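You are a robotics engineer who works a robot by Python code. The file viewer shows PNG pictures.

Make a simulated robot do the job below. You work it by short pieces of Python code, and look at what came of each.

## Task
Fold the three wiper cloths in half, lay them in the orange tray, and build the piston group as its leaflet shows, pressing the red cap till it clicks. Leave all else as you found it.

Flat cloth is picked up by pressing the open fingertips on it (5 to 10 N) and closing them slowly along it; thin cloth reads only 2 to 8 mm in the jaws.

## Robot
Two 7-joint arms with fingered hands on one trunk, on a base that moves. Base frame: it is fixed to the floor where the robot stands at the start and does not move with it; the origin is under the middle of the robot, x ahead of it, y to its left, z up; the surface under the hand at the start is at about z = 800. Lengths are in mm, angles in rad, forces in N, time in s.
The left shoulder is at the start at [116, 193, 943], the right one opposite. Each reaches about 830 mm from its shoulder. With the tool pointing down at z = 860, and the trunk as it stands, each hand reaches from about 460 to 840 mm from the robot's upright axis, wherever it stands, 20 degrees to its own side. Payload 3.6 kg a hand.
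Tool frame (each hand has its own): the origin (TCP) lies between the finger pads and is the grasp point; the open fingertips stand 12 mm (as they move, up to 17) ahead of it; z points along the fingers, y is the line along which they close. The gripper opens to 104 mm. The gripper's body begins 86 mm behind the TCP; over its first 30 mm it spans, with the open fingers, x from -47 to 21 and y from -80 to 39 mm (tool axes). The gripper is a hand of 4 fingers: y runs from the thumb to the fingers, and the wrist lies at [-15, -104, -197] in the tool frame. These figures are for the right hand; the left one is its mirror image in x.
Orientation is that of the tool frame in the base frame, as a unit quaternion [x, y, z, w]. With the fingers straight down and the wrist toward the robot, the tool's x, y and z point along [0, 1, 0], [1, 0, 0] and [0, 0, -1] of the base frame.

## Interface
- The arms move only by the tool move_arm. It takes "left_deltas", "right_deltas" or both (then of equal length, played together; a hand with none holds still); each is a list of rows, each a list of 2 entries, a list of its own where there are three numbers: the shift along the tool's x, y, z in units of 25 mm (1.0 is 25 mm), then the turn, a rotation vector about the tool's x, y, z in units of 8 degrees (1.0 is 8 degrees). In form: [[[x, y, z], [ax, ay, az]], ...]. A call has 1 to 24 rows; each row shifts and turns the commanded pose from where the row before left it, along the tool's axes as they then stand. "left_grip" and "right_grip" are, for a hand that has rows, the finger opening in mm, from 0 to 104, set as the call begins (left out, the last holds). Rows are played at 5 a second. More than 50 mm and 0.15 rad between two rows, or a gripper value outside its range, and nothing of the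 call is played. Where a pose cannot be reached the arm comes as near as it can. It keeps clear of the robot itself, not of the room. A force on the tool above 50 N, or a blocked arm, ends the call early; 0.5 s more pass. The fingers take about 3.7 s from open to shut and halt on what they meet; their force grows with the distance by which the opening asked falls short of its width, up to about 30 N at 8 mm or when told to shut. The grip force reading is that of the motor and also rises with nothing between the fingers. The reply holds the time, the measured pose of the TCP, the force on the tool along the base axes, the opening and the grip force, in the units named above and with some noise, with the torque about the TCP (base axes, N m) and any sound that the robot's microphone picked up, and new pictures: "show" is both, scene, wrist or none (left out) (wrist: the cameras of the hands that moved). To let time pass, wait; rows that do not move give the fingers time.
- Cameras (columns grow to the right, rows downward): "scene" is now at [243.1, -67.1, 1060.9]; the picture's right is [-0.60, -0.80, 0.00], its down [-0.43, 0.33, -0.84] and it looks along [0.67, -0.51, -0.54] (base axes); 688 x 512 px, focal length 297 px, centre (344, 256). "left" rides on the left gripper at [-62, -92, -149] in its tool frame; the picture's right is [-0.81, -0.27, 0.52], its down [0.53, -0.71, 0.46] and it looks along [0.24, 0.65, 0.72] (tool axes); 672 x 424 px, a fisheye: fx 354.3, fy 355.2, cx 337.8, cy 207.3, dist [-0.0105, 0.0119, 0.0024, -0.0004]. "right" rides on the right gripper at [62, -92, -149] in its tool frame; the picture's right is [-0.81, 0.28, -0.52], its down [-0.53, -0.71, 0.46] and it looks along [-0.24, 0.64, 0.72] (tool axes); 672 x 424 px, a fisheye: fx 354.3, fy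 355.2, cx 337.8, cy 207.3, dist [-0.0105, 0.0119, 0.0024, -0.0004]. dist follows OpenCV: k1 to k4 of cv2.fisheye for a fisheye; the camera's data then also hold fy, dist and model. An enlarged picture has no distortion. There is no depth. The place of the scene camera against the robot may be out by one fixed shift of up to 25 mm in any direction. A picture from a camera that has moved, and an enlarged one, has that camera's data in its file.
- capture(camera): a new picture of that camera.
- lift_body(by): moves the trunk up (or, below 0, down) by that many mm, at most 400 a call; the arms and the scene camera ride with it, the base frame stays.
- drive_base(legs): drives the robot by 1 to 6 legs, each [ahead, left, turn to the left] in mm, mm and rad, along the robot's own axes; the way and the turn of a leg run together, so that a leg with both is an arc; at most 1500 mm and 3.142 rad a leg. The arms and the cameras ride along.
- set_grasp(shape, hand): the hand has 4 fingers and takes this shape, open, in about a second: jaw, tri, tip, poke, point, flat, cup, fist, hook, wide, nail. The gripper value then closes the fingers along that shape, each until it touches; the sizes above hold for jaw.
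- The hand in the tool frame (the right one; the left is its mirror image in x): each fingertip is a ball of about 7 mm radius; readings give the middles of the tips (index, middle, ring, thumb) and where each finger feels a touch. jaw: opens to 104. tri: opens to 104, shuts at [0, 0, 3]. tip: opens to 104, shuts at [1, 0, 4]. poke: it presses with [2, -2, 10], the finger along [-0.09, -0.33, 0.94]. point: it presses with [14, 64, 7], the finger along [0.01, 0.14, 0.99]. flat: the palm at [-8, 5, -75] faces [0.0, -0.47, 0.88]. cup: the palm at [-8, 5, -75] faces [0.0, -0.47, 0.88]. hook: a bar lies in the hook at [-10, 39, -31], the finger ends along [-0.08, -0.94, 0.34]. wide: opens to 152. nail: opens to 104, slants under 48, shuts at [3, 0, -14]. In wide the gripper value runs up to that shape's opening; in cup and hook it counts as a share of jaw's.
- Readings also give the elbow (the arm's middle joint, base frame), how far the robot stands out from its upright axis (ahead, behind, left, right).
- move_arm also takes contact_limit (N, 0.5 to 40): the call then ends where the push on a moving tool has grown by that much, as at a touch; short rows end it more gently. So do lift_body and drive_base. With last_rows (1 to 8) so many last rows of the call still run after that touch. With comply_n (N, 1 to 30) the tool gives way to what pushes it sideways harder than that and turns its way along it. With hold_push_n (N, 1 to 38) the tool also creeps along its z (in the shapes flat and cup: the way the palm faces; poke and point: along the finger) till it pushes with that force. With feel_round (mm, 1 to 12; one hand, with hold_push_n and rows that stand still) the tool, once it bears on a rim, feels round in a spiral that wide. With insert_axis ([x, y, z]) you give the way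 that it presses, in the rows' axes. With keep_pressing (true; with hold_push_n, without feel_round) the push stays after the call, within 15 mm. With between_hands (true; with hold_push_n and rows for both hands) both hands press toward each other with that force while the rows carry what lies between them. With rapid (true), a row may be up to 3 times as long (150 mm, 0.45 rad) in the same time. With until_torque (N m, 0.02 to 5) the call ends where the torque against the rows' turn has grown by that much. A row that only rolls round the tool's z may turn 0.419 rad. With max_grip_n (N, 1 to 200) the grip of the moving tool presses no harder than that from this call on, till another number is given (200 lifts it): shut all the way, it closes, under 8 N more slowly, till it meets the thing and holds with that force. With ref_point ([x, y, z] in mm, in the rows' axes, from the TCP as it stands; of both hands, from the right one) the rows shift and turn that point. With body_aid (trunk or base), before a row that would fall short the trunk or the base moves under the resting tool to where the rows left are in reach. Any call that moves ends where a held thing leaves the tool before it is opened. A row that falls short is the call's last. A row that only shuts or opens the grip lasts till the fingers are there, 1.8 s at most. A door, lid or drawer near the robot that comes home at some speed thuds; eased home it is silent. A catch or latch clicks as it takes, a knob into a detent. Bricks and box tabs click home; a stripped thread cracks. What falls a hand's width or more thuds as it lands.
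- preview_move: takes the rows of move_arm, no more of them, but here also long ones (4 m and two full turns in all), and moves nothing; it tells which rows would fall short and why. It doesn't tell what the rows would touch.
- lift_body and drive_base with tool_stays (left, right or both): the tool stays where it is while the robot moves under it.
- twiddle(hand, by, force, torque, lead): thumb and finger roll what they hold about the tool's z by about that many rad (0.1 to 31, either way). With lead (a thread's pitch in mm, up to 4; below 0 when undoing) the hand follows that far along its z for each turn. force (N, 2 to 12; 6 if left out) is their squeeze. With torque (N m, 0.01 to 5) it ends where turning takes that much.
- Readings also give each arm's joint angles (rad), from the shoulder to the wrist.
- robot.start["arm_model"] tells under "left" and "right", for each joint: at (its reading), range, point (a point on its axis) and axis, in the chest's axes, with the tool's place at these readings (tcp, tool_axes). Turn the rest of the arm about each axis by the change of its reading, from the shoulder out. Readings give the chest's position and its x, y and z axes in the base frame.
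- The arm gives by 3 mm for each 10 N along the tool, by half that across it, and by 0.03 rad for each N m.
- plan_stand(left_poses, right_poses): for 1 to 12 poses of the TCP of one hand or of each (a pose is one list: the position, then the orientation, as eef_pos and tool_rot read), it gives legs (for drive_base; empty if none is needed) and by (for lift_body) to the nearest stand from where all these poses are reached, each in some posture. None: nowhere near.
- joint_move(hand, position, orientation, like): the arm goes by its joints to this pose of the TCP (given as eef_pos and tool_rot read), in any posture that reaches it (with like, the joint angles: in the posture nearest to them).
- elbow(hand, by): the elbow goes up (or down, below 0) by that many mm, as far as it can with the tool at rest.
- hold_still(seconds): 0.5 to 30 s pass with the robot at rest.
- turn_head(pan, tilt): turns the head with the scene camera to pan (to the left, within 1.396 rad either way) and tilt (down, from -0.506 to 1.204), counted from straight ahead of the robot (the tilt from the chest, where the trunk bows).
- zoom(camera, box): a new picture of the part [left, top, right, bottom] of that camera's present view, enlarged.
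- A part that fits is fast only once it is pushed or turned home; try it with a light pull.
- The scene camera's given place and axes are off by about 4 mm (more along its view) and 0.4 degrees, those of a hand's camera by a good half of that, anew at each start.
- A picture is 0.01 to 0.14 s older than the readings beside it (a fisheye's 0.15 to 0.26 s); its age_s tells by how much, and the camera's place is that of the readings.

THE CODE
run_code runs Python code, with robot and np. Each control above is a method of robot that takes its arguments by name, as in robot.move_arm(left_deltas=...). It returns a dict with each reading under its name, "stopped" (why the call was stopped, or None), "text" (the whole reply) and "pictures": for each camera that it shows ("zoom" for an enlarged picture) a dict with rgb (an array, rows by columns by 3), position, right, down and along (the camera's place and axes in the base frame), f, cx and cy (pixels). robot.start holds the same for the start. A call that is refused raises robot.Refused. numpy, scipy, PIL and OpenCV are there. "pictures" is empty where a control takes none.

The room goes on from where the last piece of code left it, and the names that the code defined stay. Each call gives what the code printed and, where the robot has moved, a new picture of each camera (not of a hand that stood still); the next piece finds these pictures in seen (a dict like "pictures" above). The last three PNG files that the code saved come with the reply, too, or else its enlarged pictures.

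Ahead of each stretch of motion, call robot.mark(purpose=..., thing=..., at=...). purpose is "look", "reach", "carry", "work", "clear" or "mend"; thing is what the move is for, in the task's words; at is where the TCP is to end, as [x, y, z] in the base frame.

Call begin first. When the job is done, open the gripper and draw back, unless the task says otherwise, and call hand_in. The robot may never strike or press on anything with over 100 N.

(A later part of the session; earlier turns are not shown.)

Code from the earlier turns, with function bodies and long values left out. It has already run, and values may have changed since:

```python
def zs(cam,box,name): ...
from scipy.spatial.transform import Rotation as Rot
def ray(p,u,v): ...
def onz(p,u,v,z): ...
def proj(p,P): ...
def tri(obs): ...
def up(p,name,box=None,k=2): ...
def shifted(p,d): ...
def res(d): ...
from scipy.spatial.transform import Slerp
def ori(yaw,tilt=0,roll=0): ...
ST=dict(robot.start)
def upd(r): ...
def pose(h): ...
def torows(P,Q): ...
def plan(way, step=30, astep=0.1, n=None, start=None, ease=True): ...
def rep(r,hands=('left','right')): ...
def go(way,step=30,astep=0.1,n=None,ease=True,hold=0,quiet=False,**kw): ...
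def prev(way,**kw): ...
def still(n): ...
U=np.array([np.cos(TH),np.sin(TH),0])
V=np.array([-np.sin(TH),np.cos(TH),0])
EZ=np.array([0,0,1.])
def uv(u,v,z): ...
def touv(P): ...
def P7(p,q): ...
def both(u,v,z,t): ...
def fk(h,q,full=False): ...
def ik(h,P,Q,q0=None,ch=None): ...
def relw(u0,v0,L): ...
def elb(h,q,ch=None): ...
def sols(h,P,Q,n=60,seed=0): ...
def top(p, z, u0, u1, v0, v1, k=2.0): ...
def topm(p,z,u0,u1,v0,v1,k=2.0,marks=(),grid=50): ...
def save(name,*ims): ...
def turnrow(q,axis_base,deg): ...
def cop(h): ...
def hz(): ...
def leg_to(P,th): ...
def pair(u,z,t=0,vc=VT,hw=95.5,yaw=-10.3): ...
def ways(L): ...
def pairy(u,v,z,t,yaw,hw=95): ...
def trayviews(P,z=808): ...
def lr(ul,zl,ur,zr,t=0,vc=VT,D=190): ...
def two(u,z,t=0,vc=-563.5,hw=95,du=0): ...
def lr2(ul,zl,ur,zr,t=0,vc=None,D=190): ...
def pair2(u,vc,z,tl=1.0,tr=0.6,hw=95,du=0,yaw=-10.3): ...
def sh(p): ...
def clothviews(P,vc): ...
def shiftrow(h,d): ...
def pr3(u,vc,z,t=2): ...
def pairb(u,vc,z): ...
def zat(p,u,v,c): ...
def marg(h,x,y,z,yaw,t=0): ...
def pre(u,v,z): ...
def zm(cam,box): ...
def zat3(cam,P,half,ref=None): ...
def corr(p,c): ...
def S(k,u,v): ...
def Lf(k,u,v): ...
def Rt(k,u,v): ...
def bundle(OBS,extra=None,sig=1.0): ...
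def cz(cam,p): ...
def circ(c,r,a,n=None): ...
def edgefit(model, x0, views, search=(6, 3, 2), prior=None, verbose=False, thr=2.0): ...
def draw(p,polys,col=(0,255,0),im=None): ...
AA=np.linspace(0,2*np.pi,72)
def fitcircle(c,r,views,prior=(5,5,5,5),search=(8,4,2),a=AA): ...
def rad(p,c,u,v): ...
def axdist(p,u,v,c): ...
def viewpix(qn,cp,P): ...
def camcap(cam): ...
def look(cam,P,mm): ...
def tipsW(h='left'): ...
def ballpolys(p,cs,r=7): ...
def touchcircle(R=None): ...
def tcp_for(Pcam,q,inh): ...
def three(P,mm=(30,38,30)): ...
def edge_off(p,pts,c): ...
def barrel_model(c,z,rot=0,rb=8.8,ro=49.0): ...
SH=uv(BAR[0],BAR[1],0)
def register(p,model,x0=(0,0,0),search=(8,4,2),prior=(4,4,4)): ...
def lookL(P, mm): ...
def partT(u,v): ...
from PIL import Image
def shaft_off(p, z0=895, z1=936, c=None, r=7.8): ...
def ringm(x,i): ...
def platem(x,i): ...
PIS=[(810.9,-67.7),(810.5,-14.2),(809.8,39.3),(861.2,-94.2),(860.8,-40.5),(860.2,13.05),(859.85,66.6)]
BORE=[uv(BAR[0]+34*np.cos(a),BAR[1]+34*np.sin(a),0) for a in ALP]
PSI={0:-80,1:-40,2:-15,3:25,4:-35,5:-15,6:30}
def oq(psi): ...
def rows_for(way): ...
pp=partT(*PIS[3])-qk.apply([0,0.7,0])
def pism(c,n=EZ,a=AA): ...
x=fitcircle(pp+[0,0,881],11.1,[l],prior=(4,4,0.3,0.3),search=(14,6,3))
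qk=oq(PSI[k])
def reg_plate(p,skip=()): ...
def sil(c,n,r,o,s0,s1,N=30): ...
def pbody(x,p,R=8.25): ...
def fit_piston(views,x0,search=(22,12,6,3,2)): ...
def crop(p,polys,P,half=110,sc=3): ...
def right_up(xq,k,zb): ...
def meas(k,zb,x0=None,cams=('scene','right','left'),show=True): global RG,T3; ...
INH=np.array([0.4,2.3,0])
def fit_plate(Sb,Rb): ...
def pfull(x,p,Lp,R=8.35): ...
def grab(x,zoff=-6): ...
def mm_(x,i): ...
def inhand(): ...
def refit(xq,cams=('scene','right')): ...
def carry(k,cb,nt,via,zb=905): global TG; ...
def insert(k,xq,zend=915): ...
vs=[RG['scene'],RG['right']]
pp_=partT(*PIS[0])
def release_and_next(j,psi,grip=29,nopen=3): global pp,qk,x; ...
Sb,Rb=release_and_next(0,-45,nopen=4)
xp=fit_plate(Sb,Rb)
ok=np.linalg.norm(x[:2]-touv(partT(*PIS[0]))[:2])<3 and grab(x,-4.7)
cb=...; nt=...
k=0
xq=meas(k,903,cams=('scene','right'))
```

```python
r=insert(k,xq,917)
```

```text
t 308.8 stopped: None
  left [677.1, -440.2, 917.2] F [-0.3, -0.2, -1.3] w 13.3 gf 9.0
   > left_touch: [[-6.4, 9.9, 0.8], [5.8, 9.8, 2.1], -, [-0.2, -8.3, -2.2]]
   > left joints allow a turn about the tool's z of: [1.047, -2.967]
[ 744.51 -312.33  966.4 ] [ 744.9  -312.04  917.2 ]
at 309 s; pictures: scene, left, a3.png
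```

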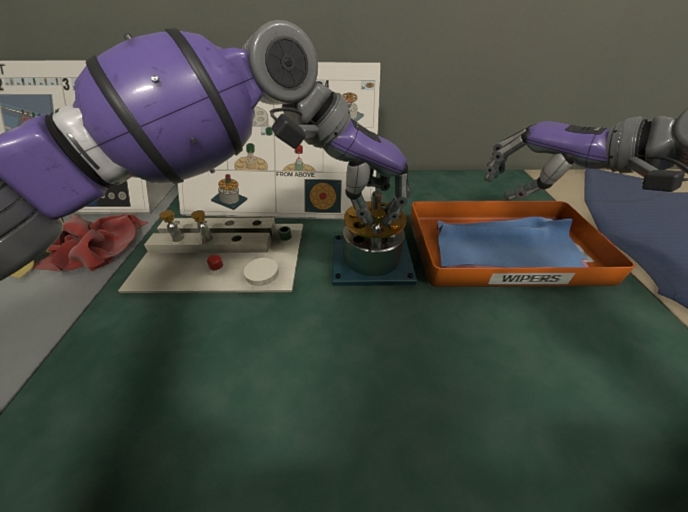

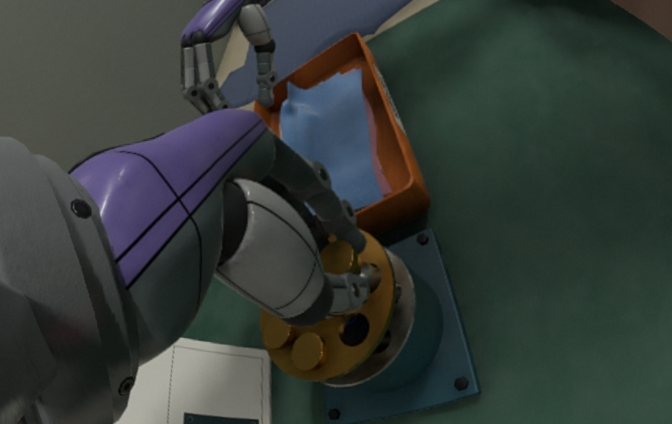

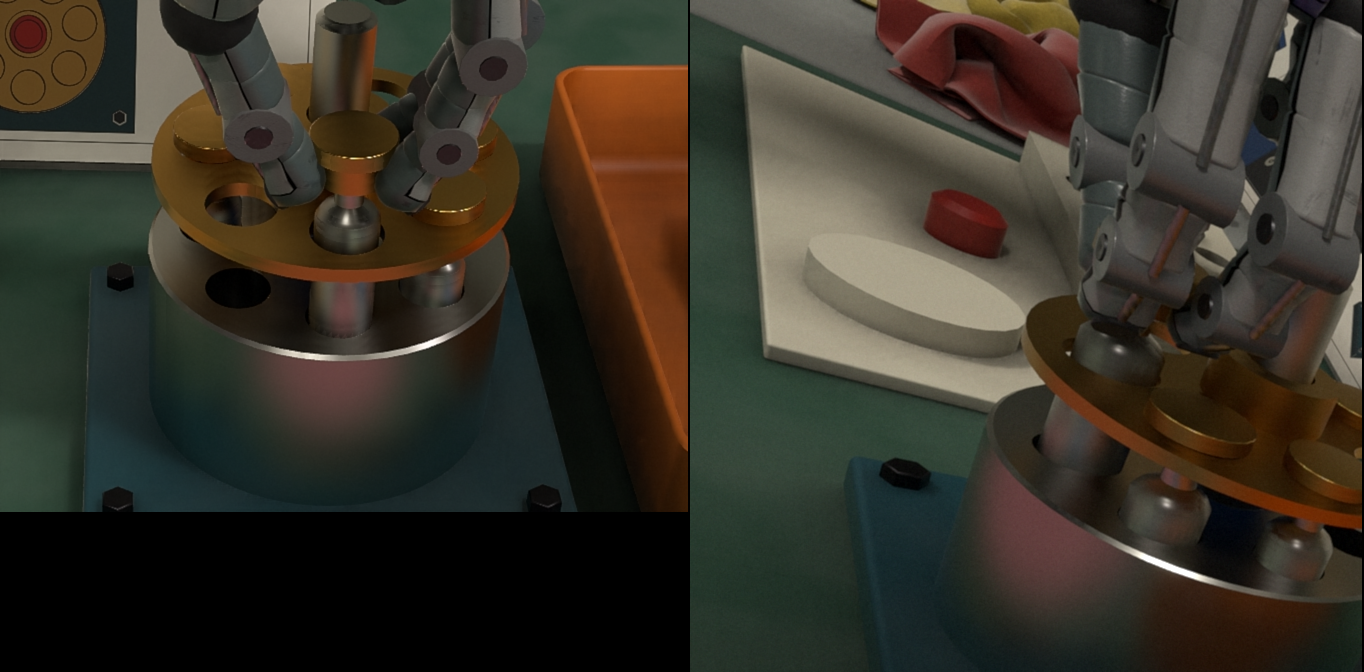

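```python
pp_=partT(*PIS[1]); PSI[3]=-82
tx=robot.preview_move(left_deltas=rows_for([(pose('left')[0]+[0,0,45],pose('left')[1]),(pp_+[0,0,930],oq(-45)),(pp_+[0,0,876],oq(-45)),(pp_+[0,0,950],oq(-45)),(BORE[3]+[0,0,1000],oq(-82)),(BORE[3]+[0,0,915],oq(-82))]))['text']; print(tx)
if tx.startswith('every'):
    Sb,Rb=release_and_next(1,-45)
    DONE=[2,5,1,4,0]
    xp=fit_plate(Sb,Rb); XP=xp.copy()
    save('a2.png',Sb['rgb'],Rb['rgb'])
    ok=np.linalg.norm(x[:2]-touv(partT(*PIS[1]))[:2])<3 and grab(x,-4.7)
    if ok: cb,nt=inhand()
```

```text
every row is in reach
left fingertips at the last pose, as now bent (base frame): [[729.0, -480.0, 912.0], [747.0, -480.0, 912.0], [763.0, -464.0, 980.0], [739.0, -455.0, 913.0]]
t 310.4 stopped: None
  left [677.1, -440.2, 917.3] F [-0.3, -0.1, -0.2] w 29.9 gf 0.0
   > left_mean force: [-0.23, -0.17, -0.68]
   > right_mean force: [-0.85, 0.54, 0.06]
   > left joints allow a turn about the tool's z of: [1.047, -2.967]
t 313.6 stopped: None
  left [792.3, -153.4, 899.1] F [-0.2, -0.4, -0.2] w 29.9 gf 0.2
   > left joints allow a turn about the tool's z of: [0.873, -2.967]
[809.84 -11.53 880.99  10.82] [809.1 -11.4   0. ]
  rms 0.37 n 443
plate [ 779.48 -314.48  897.48    0.91   -0.     -0.  ]
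[807.66  -9.75 877.  ] [807.94 -10.19 876.3 ] None None
17.1 9.4 [[-8.1, 14.3, 3.1], [9.7, 12.3, 3.7], [25.6, -5.6, -63.9], [-1.2, -12.4, 2.2]] [[-6.1, 10.9, 0.3], [5.5, 9.8, -0.2], None, [-0.9, -8.2, -3.4]]
t 318.7 stopped: None
  left [793.0, -154.8, 903.6] F [-0.2, -0.5, -1.0] w 14.5 gf 8.8
   > left_touch: [[-5.3, 10.8, -0.1], [6.2, 8.9, 1.0], -, [-0.8, -9.1, -2.0]]
   > left joints allow a turn about the tool's z of: [0.873, -2.967]
  rms 0.44 n 116
in hand: bottom [-1.83  0.22 65.66] axis [  1.4   3.5 -99.9] top [-0.76  2.84 -9.47]
at 319 s; pictures: scene, left, a2.png, a1.png
```

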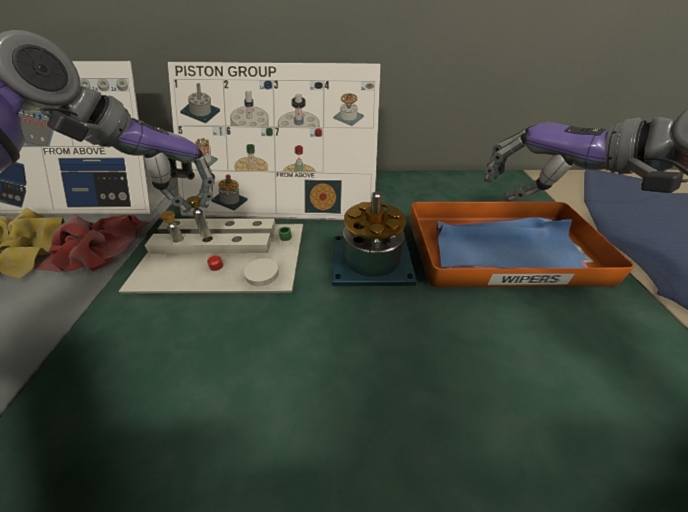

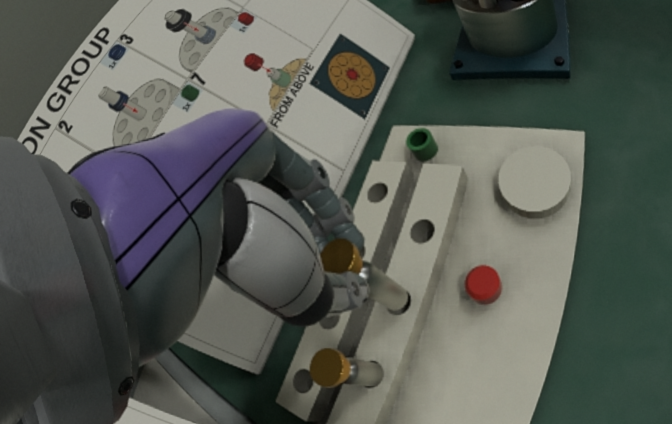

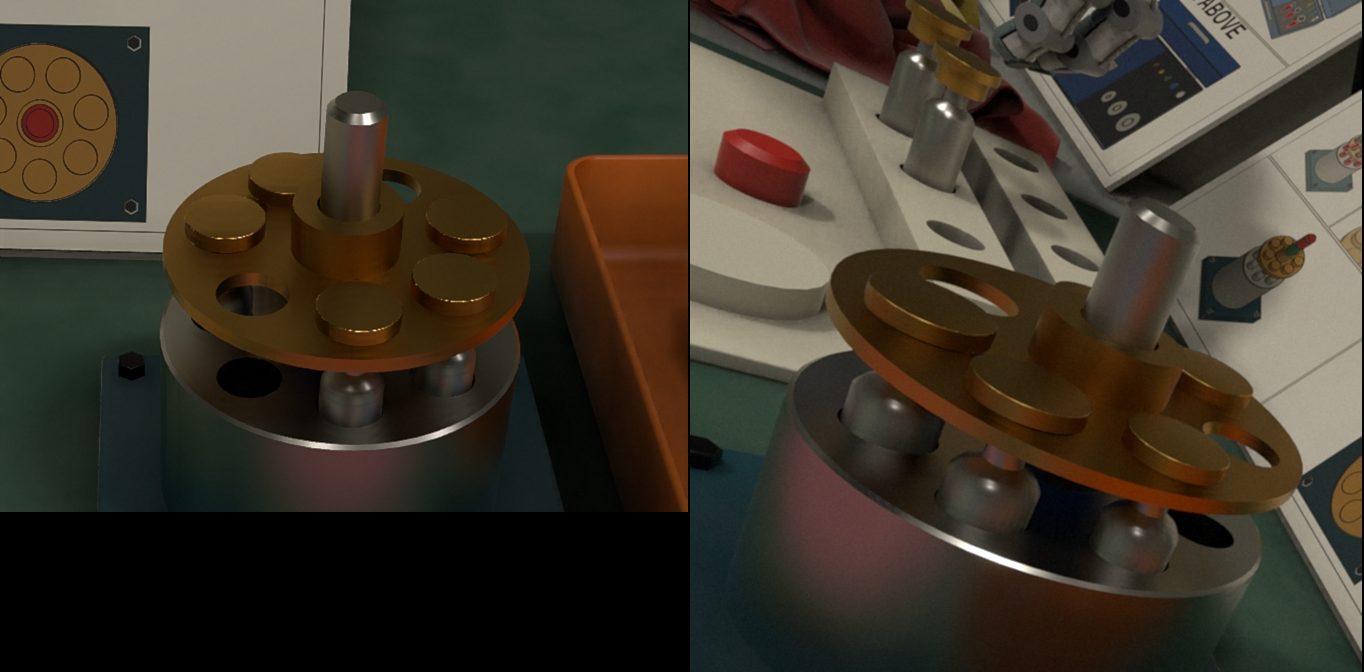

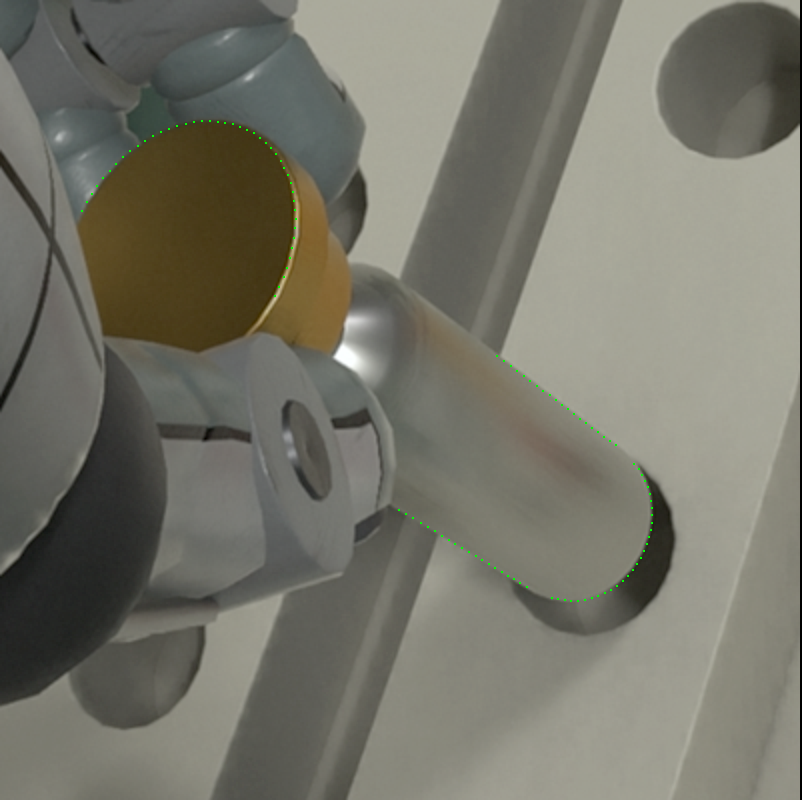

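```python
k=3
b=touv(BORE[k])
r=carry(k,cb+[-.8,-.8,1.2],nt+[.012,.012,0],[(810,-35,945,0.1),(815,-160,990,.55),(815,-300,1000,1)])
xq=meas(k,903,cams=('scene','right'))
```

```text
t 322.4 stopped: None
  left [739.3, -465.4, 968.7] F [-0.3, -0.2, -0.8] w 14.5 gf 8.9
   > left_mean force: [-0.25, -0.33, -1.07]
   > left_touch: [[-6.8, 10.7, 0.3], [5.3, 8.3, 1.1], -, [-0.7, -8.6, -1.6]]
   > right_mean force: [-0.83, 0.46, 0.22]
   > left joints allow a turn about the tool's z of: [0.175, -2.443]
[ 809.85 -325.52  968.86] [ 810.6  -325.71  968.7 ]
  rms 0.53 n 138
bottom off [ 1.65 -1.24] z 904.2 tilt [-0.01  0.01]
at 322 s; pictures: scene, left, a1.png
```

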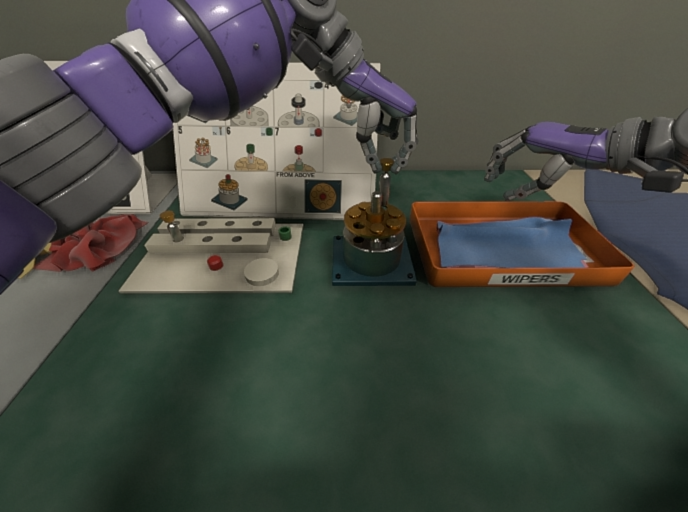

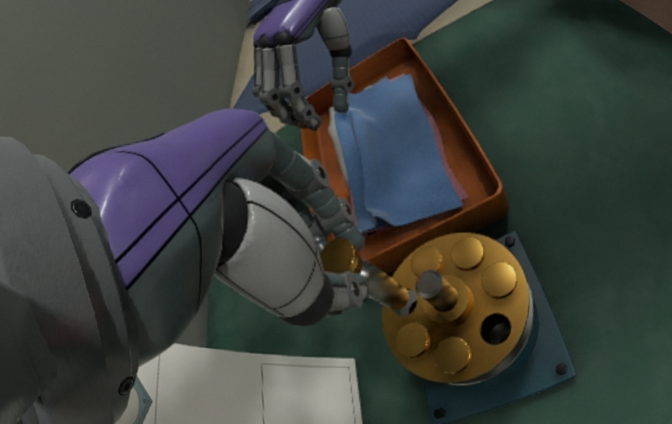

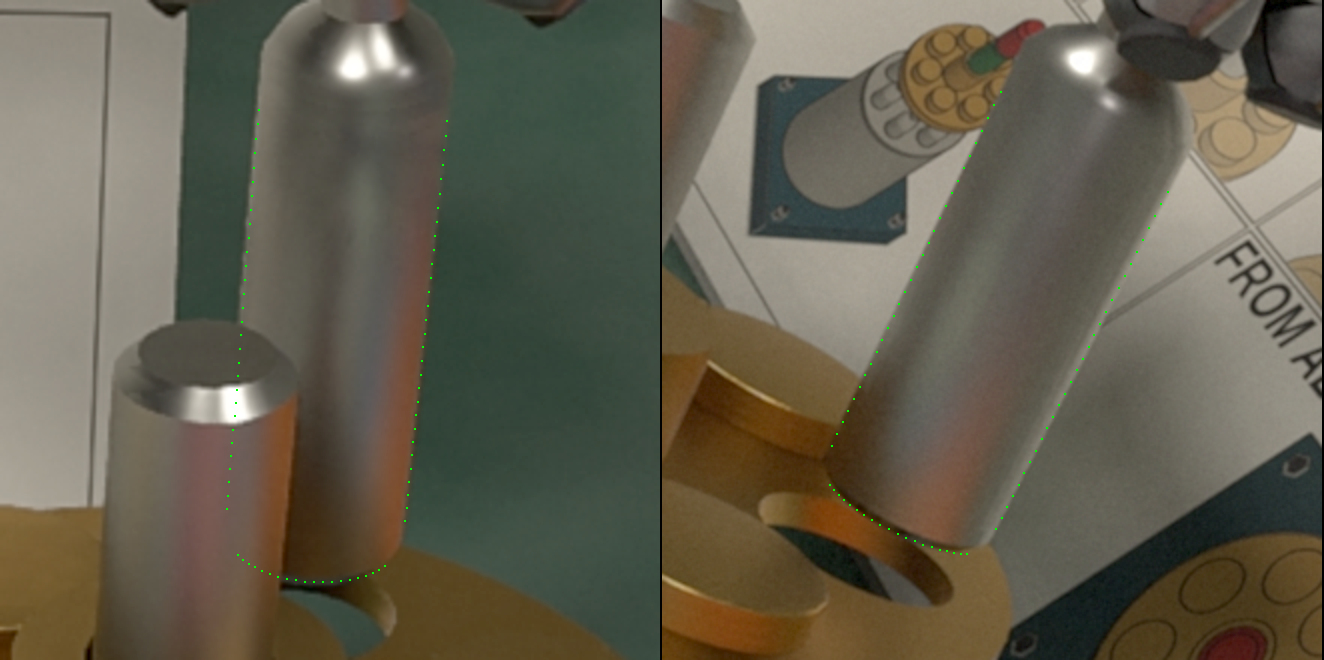

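```python
r=insert(k,xq,917)
```

```text
t 325.4 stopped: None
  left [739.4, -464.4, 916.5] F [-0.2, -0.4, -0.8] w 14.5 gf 9.0
   > left_touch: [[-5.9, 10.9, -0.3], [5.8, 9.5, 1.5], -, [-1.4, -6.4, -2.2]]
   > left joints allow a turn about the tool's z of: [0.175, -2.443]
[ 809.7  -324.97  966.72] [ 810.52 -324.71  916.5 ]
at 325 s; pictures: scene, left, a3.png
```

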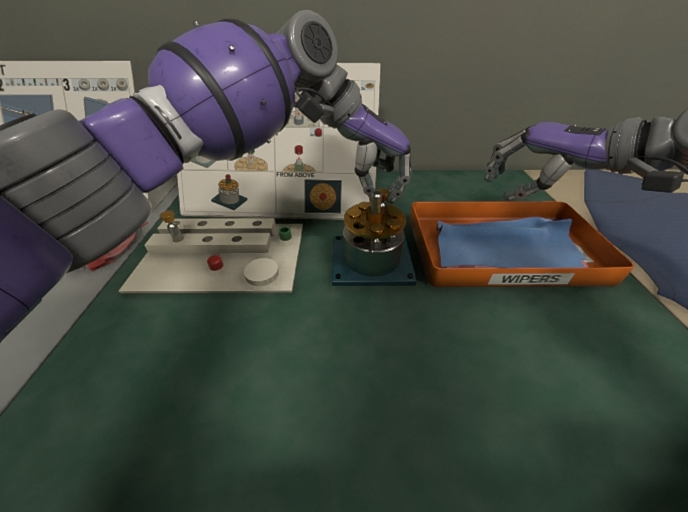

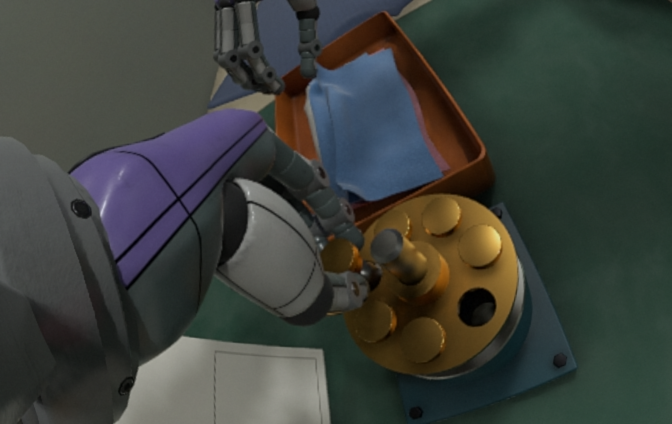

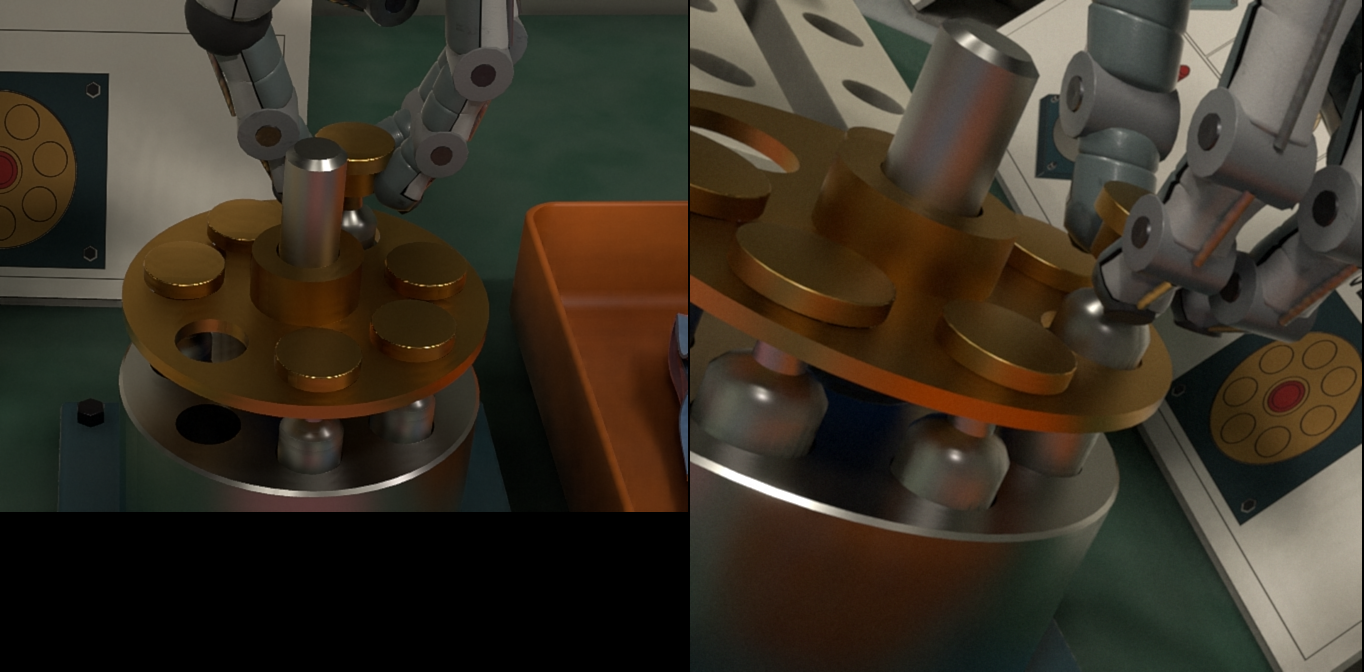

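```python
pp_=partT(*PIS[2]); PSI[6]=33
tx=robot.preview_move(left_deltas=rows_for([(pose('left')[0]+[0,0,45],pose('left')[1]),(pp_+[0,0,930],oq(-15)),(pp_+[0,0,876],oq(-15)),(pp_+[0,0,950],oq(-15)),(BORE[6]+[0,0,1000],oq(33)),(BORE[6]+[0,0,915],oq(33))]))['text']; print(tx)
if tx.startswith('every'):
    Sb,Rb=release_and_next(2,-15)
    DONE=[2,5,1,4,0,3]
    xp=fit_plate(Sb,Rb); XP=xp.copy()
    save('a2.png',Sb['rgb'],Rb['rgb'])
    ok=np.linalg.norm(x[:2]-touv(partT(*PIS[2]))[:2])<3 and grab(x,-4.7)
    if ok: cb,nt=inhand()
```

```text
every row is in reach
left fingertips at the last pose, as now bent (base frame): [[710.0, -421.0, 913.0], [701.0, -406.0, 913.0], [679.0, -398.0, 982.0], [682.0, -424.0, 914.0]]
t 327.0 stopped: None
  left [739.4, -464.4, 917.2] F [-0.1, -0.3, 0.1] w 32.2 gf 0.0
   > left_mean force: [-0.03, -0.2, -0.38]
   > right_mean force: [-0.76, 0.46, 0.23]
   > left joints allow a turn about the tool's z of: [0.175, -2.443]
t 330.8 stopped: None
  left [800.0, -101.5, 898.9] F [-0.1, -0.3, 0.1] w 32.2 gf 0.1
   > left joints allow a turn about the tool's z of: [1.222, -2.443]
[809.3   43.13 881.    10.8 ] [808.4  42.1   0. ]
  rms 0.43 n 406
plate [ 779.38 -314.43  897.59    0.89   -0.     -0.  ]
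[807.04  42.89 876.6 ] [806.97  43.34 876.3 ] None None
15.4 8.5 [[-8.1, 13.3, 3.0], [9.6, 12.6, 2.7], [24.7, -5.8, -63.7], [0.3, -12.6, 2.3]] [[-4.3, 10.7, -0.8], [5.7, 9.8, 1.3], None, [0.0, -9.4, -2.7]]
t 336.1 stopped: None
  left [801.6, -101.7, 903.4] F [-0.3, -0.1, -1.1] w 15.1 gf 8.9
   > left_touch: [[-6.1, 10.4, -1.2], [5.2, 9.6, 1.2], -, [1.5, -8.5, -2.0]]
   > left joints allow a turn about the tool's z of: [1.222, -2.443]
  rms 0.48 n 115
in hand: bottom [-0.08  0.17 66.8 ] axis [  0.5   4.2 -99.9] top [ 0.33  3.33 -8.31]
at 336 s; pictures: scene, left, a2.png, a1.png
```

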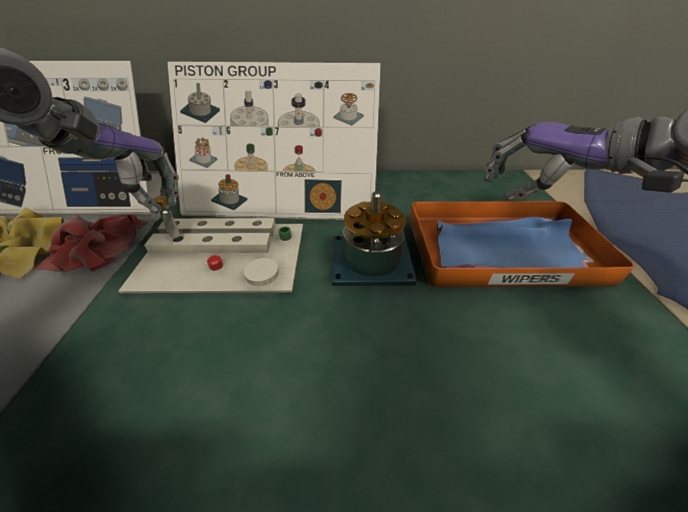

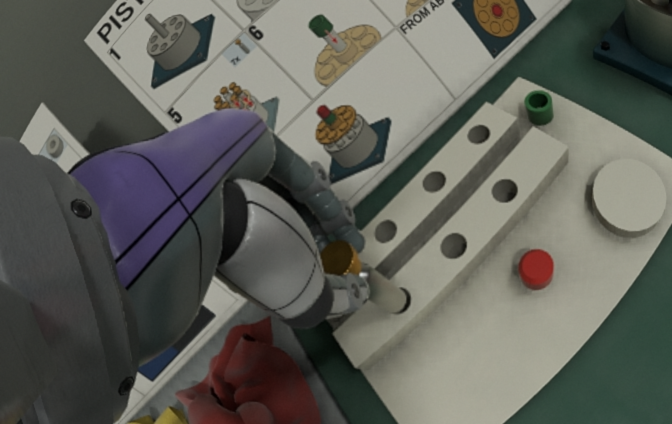

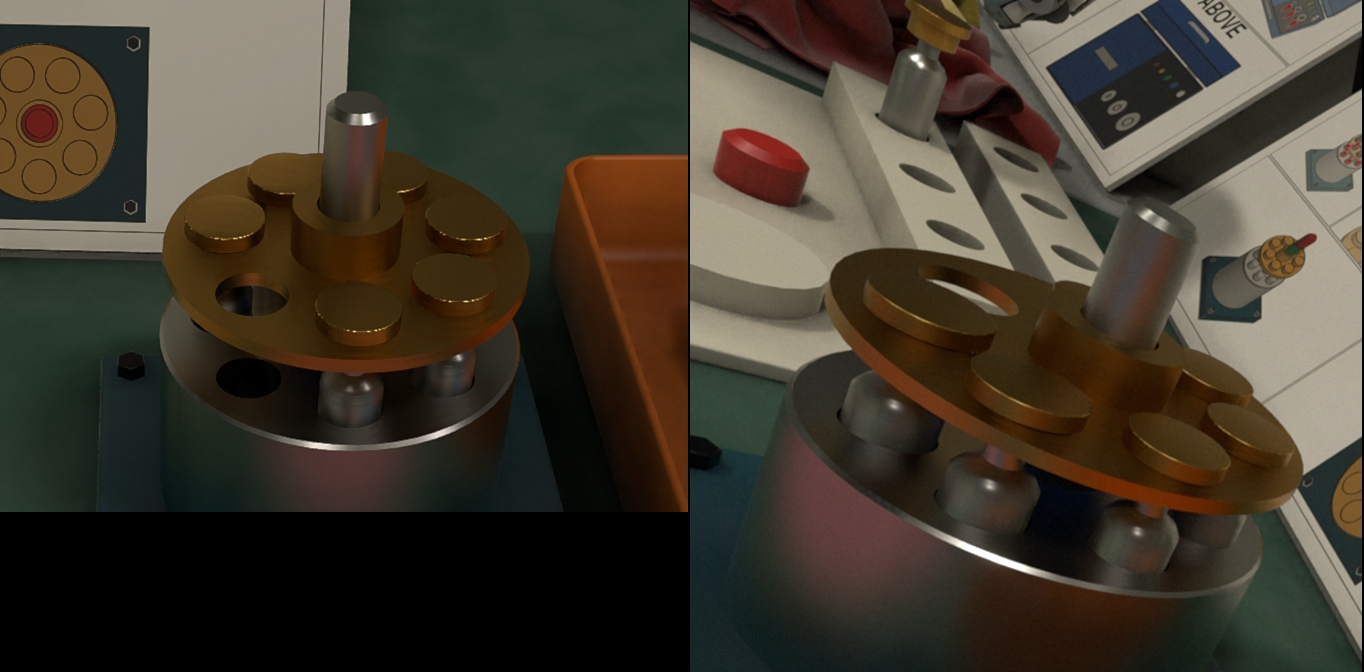

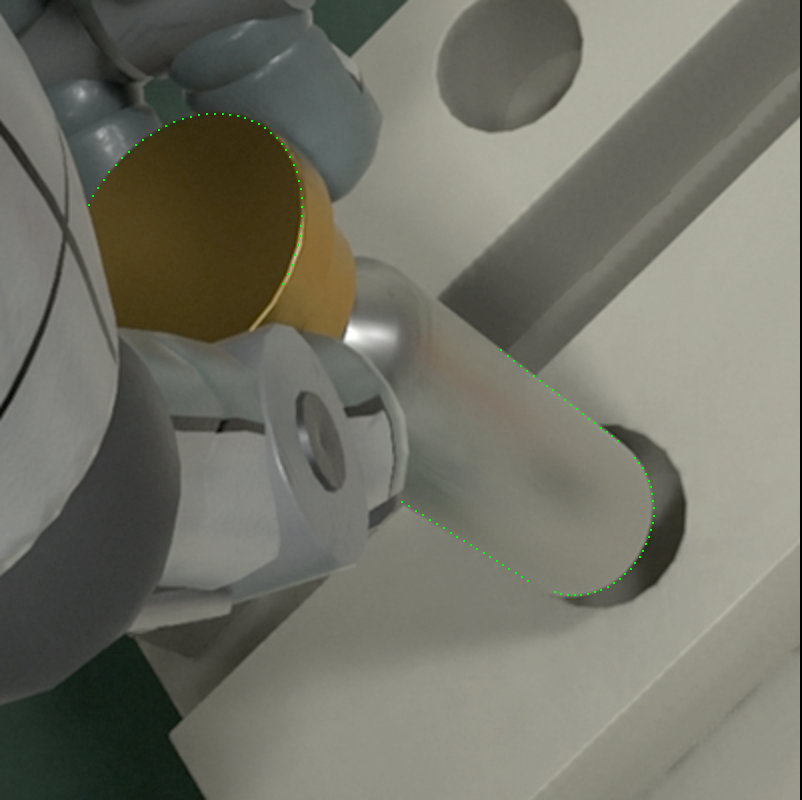

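```python
k=6
b=touv(BORE[k])
r=carry(k,cb+[-.4,-.5,0.3],nt+[.006,.006,0],[(805,20,945,0.08),(785,-120,988,.55),(760,-260,998,1)])
xq=meas(k,903,cams=('scene','right'))
```

```text
t 339.9 stopped: None
  left [691.0, -419.4, 970.7] F [-0.4, -0.1, -1.1] w 15.1 gf 9.2
   > left_mean force: [-0.46, -0.2, -1.18]
   > left_touch: [[-4.7, 10.8, -1.1], [5.8, 10.2, 1.2], -, [1.3, -8.3, -2.1]]
   > right_mean force: [-0.62, 0.37, 0.21]
   > left joints allow a turn about the tool's z of: [2.793, -0.873]
[ 754.74 -289.27  969.04] [ 754.85 -289.09  970.7 ]
  rms 0.56 n 144
bottom off [-0.49 -0.73] z 906.1 tilt [0.   0.01]
at 340 s; pictures: scene, left, a1.png
```

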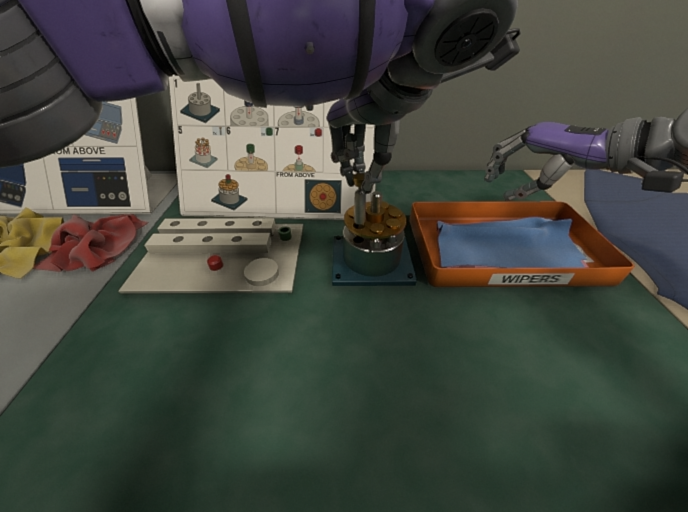

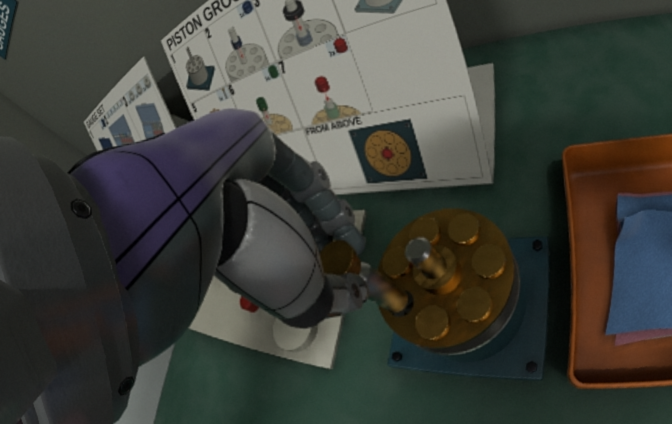

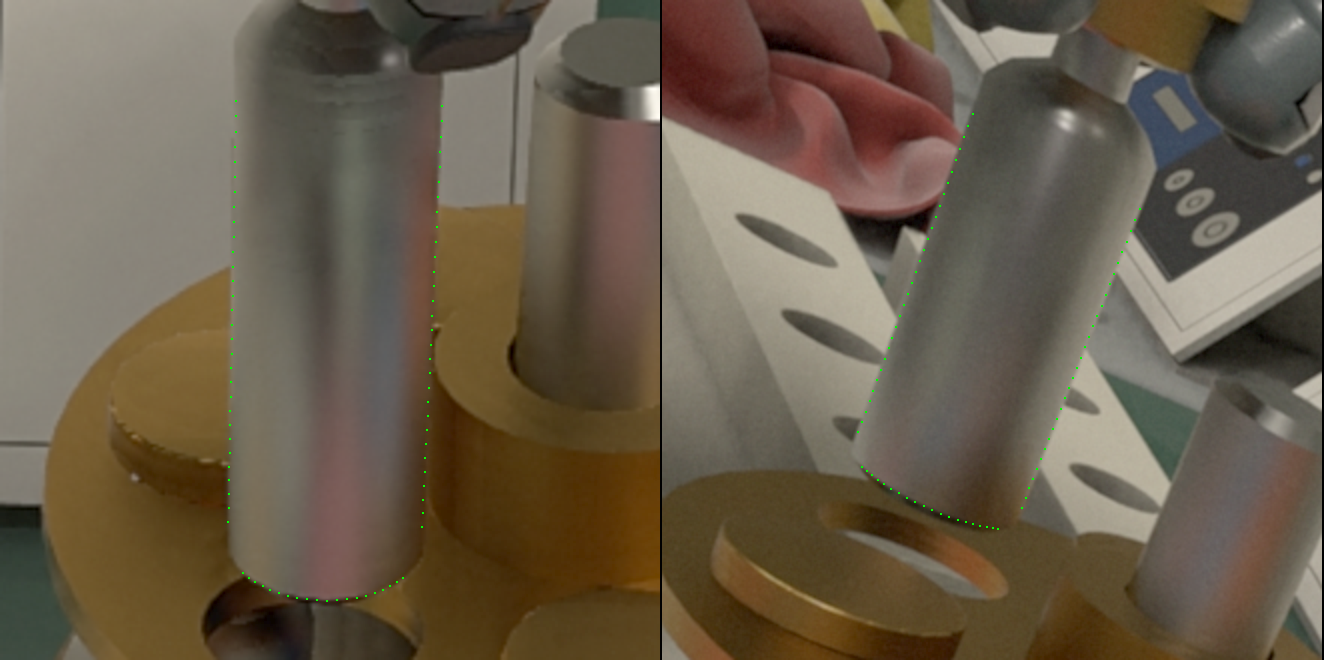

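```python
r=insert(k,xq,917)
S=look('scene',uv(800,-110,820),120)
Image.fromarray(S['rgb']).resize((1376,1024),Image.LANCZOS).save('a1.png')
```

```text
t 342.5 stopped: stopped in row 11 (left hand): the force on the tool changed by as much as was asked; the commanded pose now lies on the row's line, as far along as the tool got
  left [692.3, -418.7, 934.3] F [-0.2, -0.1, -1.0] w 12.8 gf 8.9
   > left_touch: [[-6.4, 7.5, 0.0], [6.3, 9.9, 3.0], -, [1.6, -7.8, 1.5]]
   > left joints allow a turn about the tool's z of: [2.793, -1.047]
   > stopped in row 11 (left hand): the force on the tool changed by as much as was asked; the commanded pose now lies on the row's line, as far along as the tool got
[ 755.33 -288.61  968.69] [ 756.01 -288.17  934.3 ]
at 343 s; pictures: scene, left, a3.png, a1.png
```

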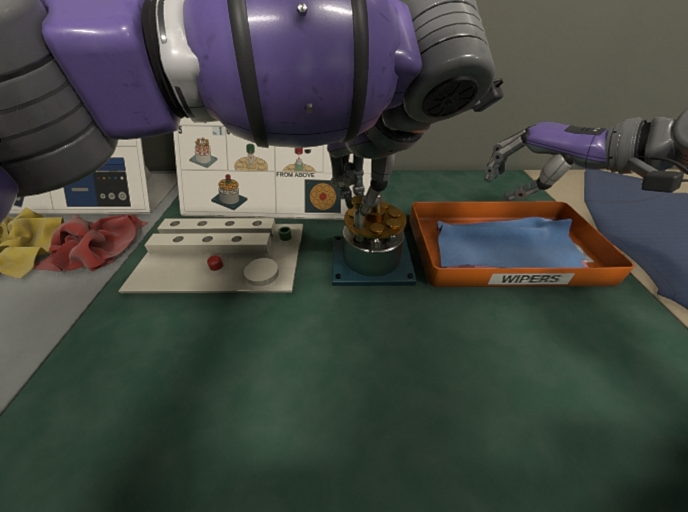

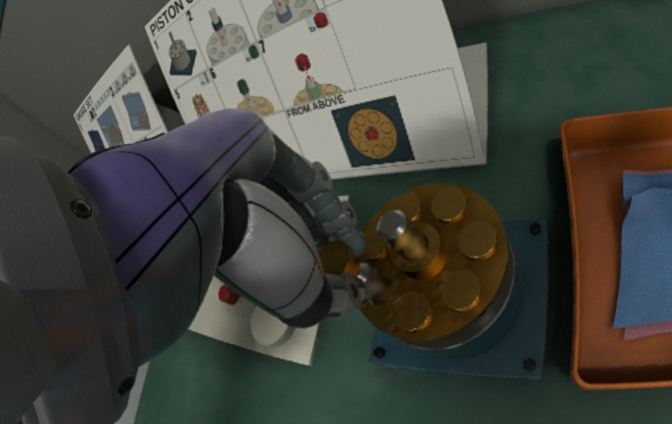

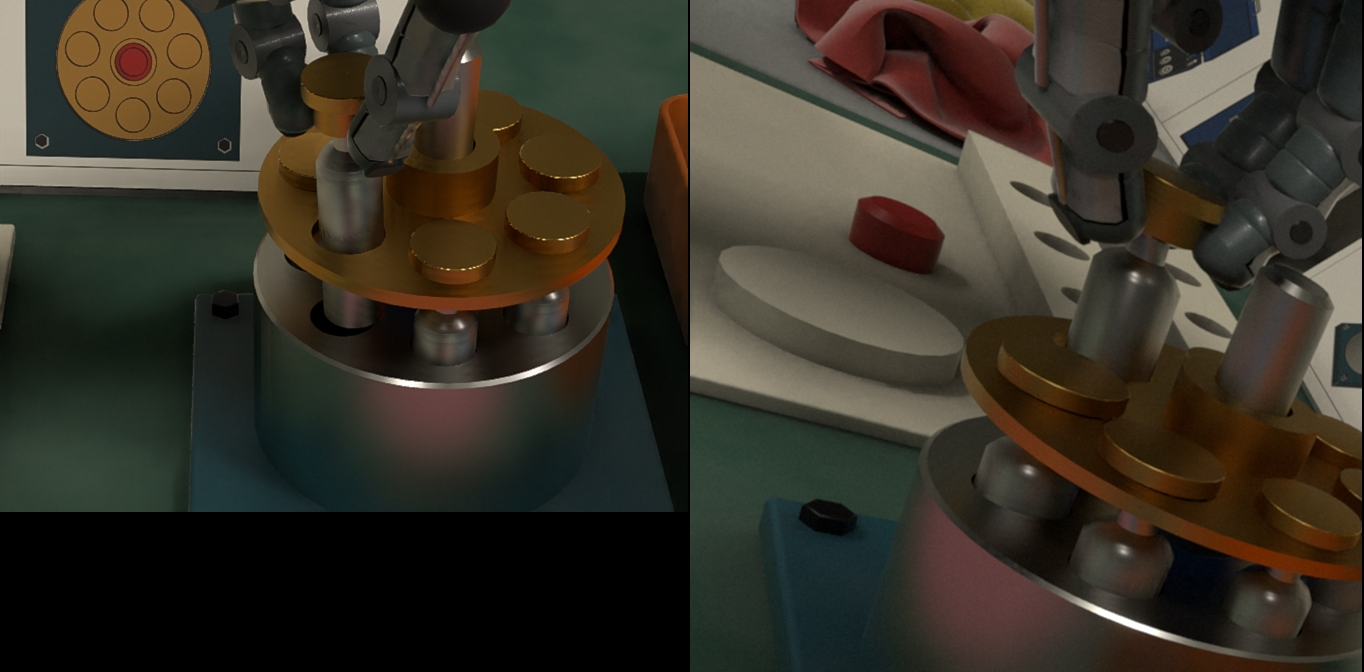

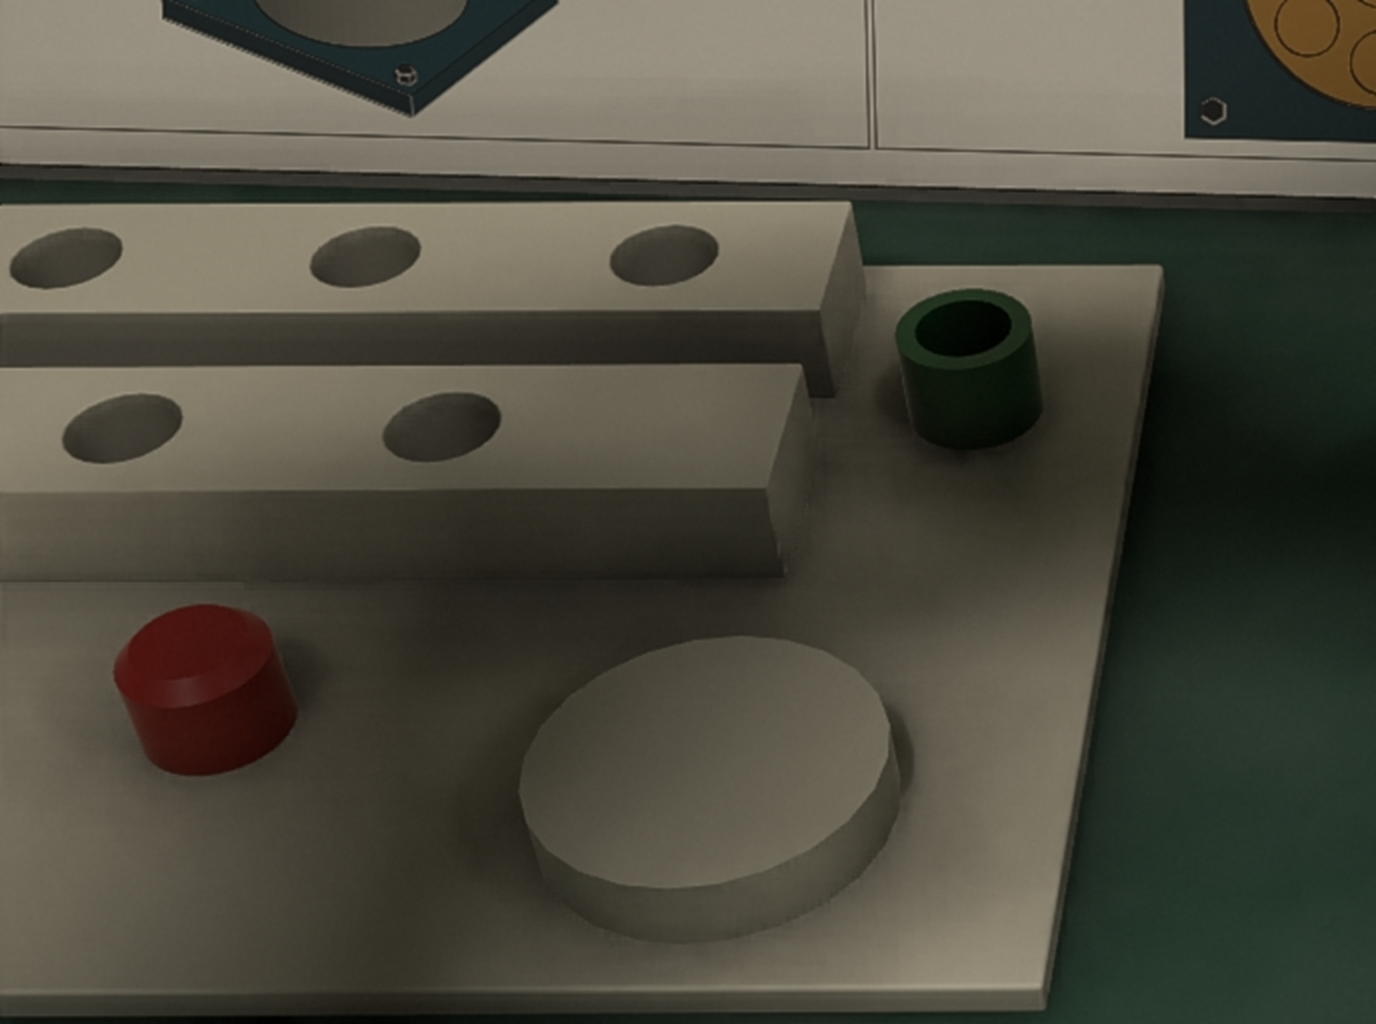

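```python
T3=three(BORE[k]+[0,0,895],(55,70,55)); RG={}
for kk in ('scene','right','left'): RG[kk],d=reg_plate(T3[kk],skip=DONE); print(d)
def pb2(x,i):
    p=vs[i]; c=uv(*x[:3]); n=EZ+U*x[3]+V*x[4]; n/=np.linalg.norm(n); o=p['position']
    d=touv(o)-touv(c); a0=np.arctan2(d[1],d[0])
    up=sil(c,n,8.35,o,31,46,16)
    return up+sil(c,n,8.35,o,2,6,6)+[circ(c+n*0.6,8.15,a0+np.linspace(-1.0,1.0,20),n)] if i==0 else up
vs=[RG['scene'],RG['right']]
x3=edgefit(pb2,[b[0]+2,b[1]-3,872,-0.02,0.06],vs,(10,6,4,2),(3,3,1.5,.06,.06),True); print(x3[:2]-b[:2],x3[2],x3[3:]*100)
c=uv(*x3[:3])+[0,0,28]
bore=circ(BORE[k]+[0,0,869.8],8.8,AA)
save('a1.png',crop(vs[0],pb2(x3,0)+[bore],c,130,3),crop(vs[1],pb2(x3,1)+[bore],c,195,2))
print(ST['left_fingertips'])
```

```text
[-0.22  0.58 -0.15]
[ 0.44  0.93 -0.56]
[ 0.03 -3.04  2.56]
  rms 0.47 n 96
[ 1.03 -2.81] 870.3273624039949 [-0.88  6.6 ]
[[-9.8, 11.4, 2.0], [9.4, 12.4, 3.3], [25.6, -3.9, -65.2], [1.0, -11.9, 1.2]]
at 343 s; pictures: a1.png
```

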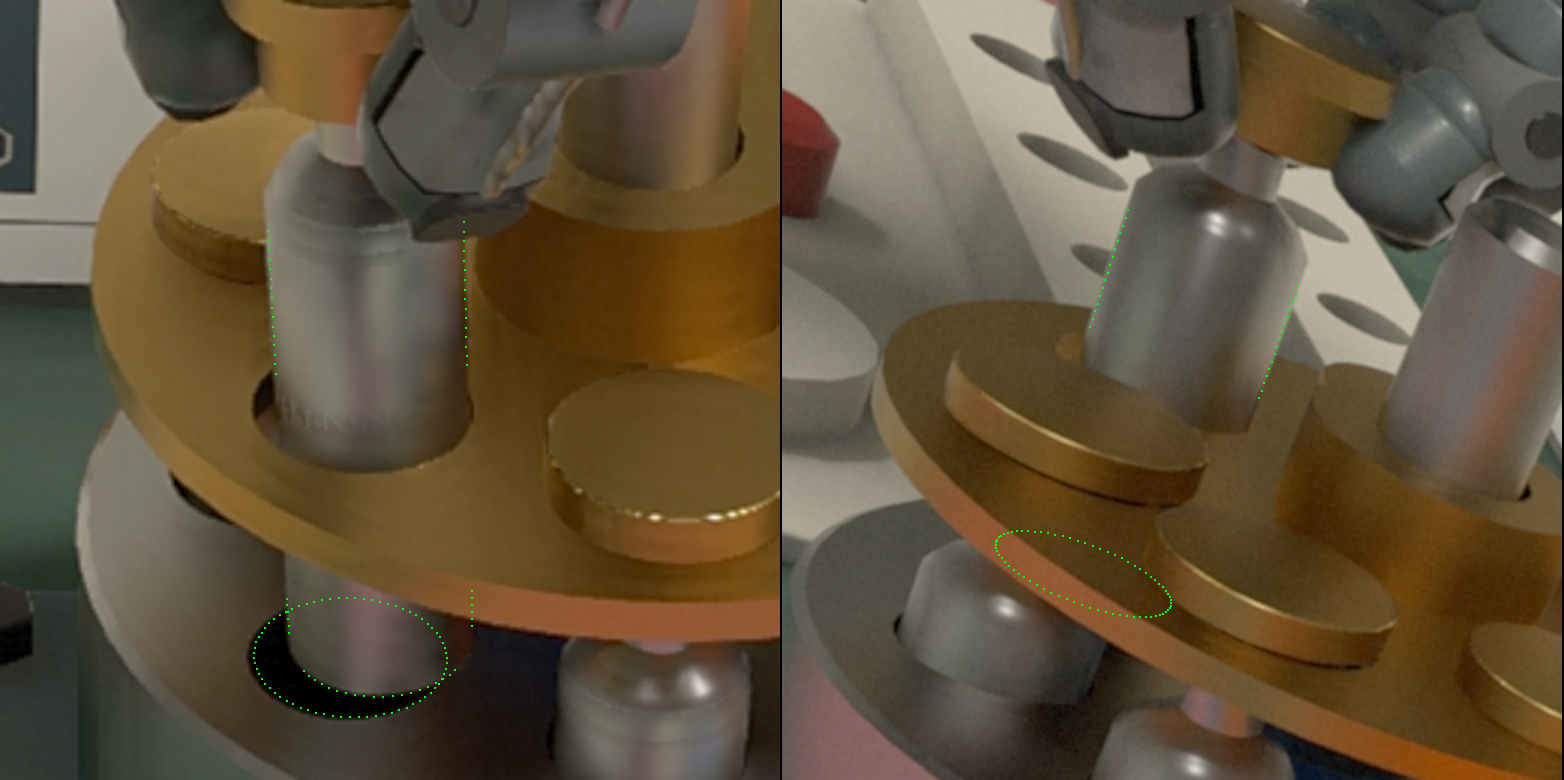

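```python
x3c=x3+[0,-0.4,0,0,0]
pn,qn=right_up(x3c,k,872.5); p0,q0_=pose('left')
robot.mark(purpose='mend',thing='piston',at=[pn[0],pn[1],917])
r=go({'left':[(p0+[0,0,1.8],q0_),(pn,qn)]},n=5,hold=2,contact_limit=4); print(touv(pn),touv(pose('left')[0]))
T3=three(BORE[k]+[0,0,895],(55,70,55)); RG={}
for kk in ('scene','right'): RG[kk],d=reg_plate(T3[kk],skip=DONE); print(d)
vs=[RG['scene'],RG['right']]
x3=edgefit(pb2,[b[0],b[1],873,0,0],vs,(12,6,4,2),(3,3,1.5,.06,.06),True); print(x3[:2]-b[:2],x3[2],x3[3:]*100)
c=uv(*x3[:3])+[0,0,28]
save('a1.png',crop(vs[0],pb2(x3,0)+[bore],c,130,3),crop(vs[1],pb2(x3,1)+[bore],c,195,2))
print(ST['left_fingertips'])
```

```text
t 344.1 stopped: None
  left [691.8, -420.8, 936.5] F [-0.5, -0.2, -1.1] w 12.8 gf 9.3
   > left_mean force: [-0.43, -0.33, -1.1]
   > left_touch: [[-6.3, 8.0, 1.8], [6.0, 8.0, 3.1], -, [0.8, -7.2, 0.7]]
   > right_mean force: [-0.73, 0.27, 0.26]
   > left joints allow a turn about the tool's z of: [2.793, -0.873]
[ 755.56 -289.37  936.51] [ 755.89 -290.32  936.5 ]
[-0.04  0.66 -0.18]
[ 0.17  1.21 -0.29]
  rms 0.34 n 91
[ 1.56 -1.24] 872.4091959556328 [-1.88  0.97]
[[-9.8, 11.4, 2.0], [9.4, 12.4, 3.3], [25.6, -3.9, -65.2], [0.3, -12.3, 1.8]]
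at 344 s; pictures: scene, left, a1.png
```

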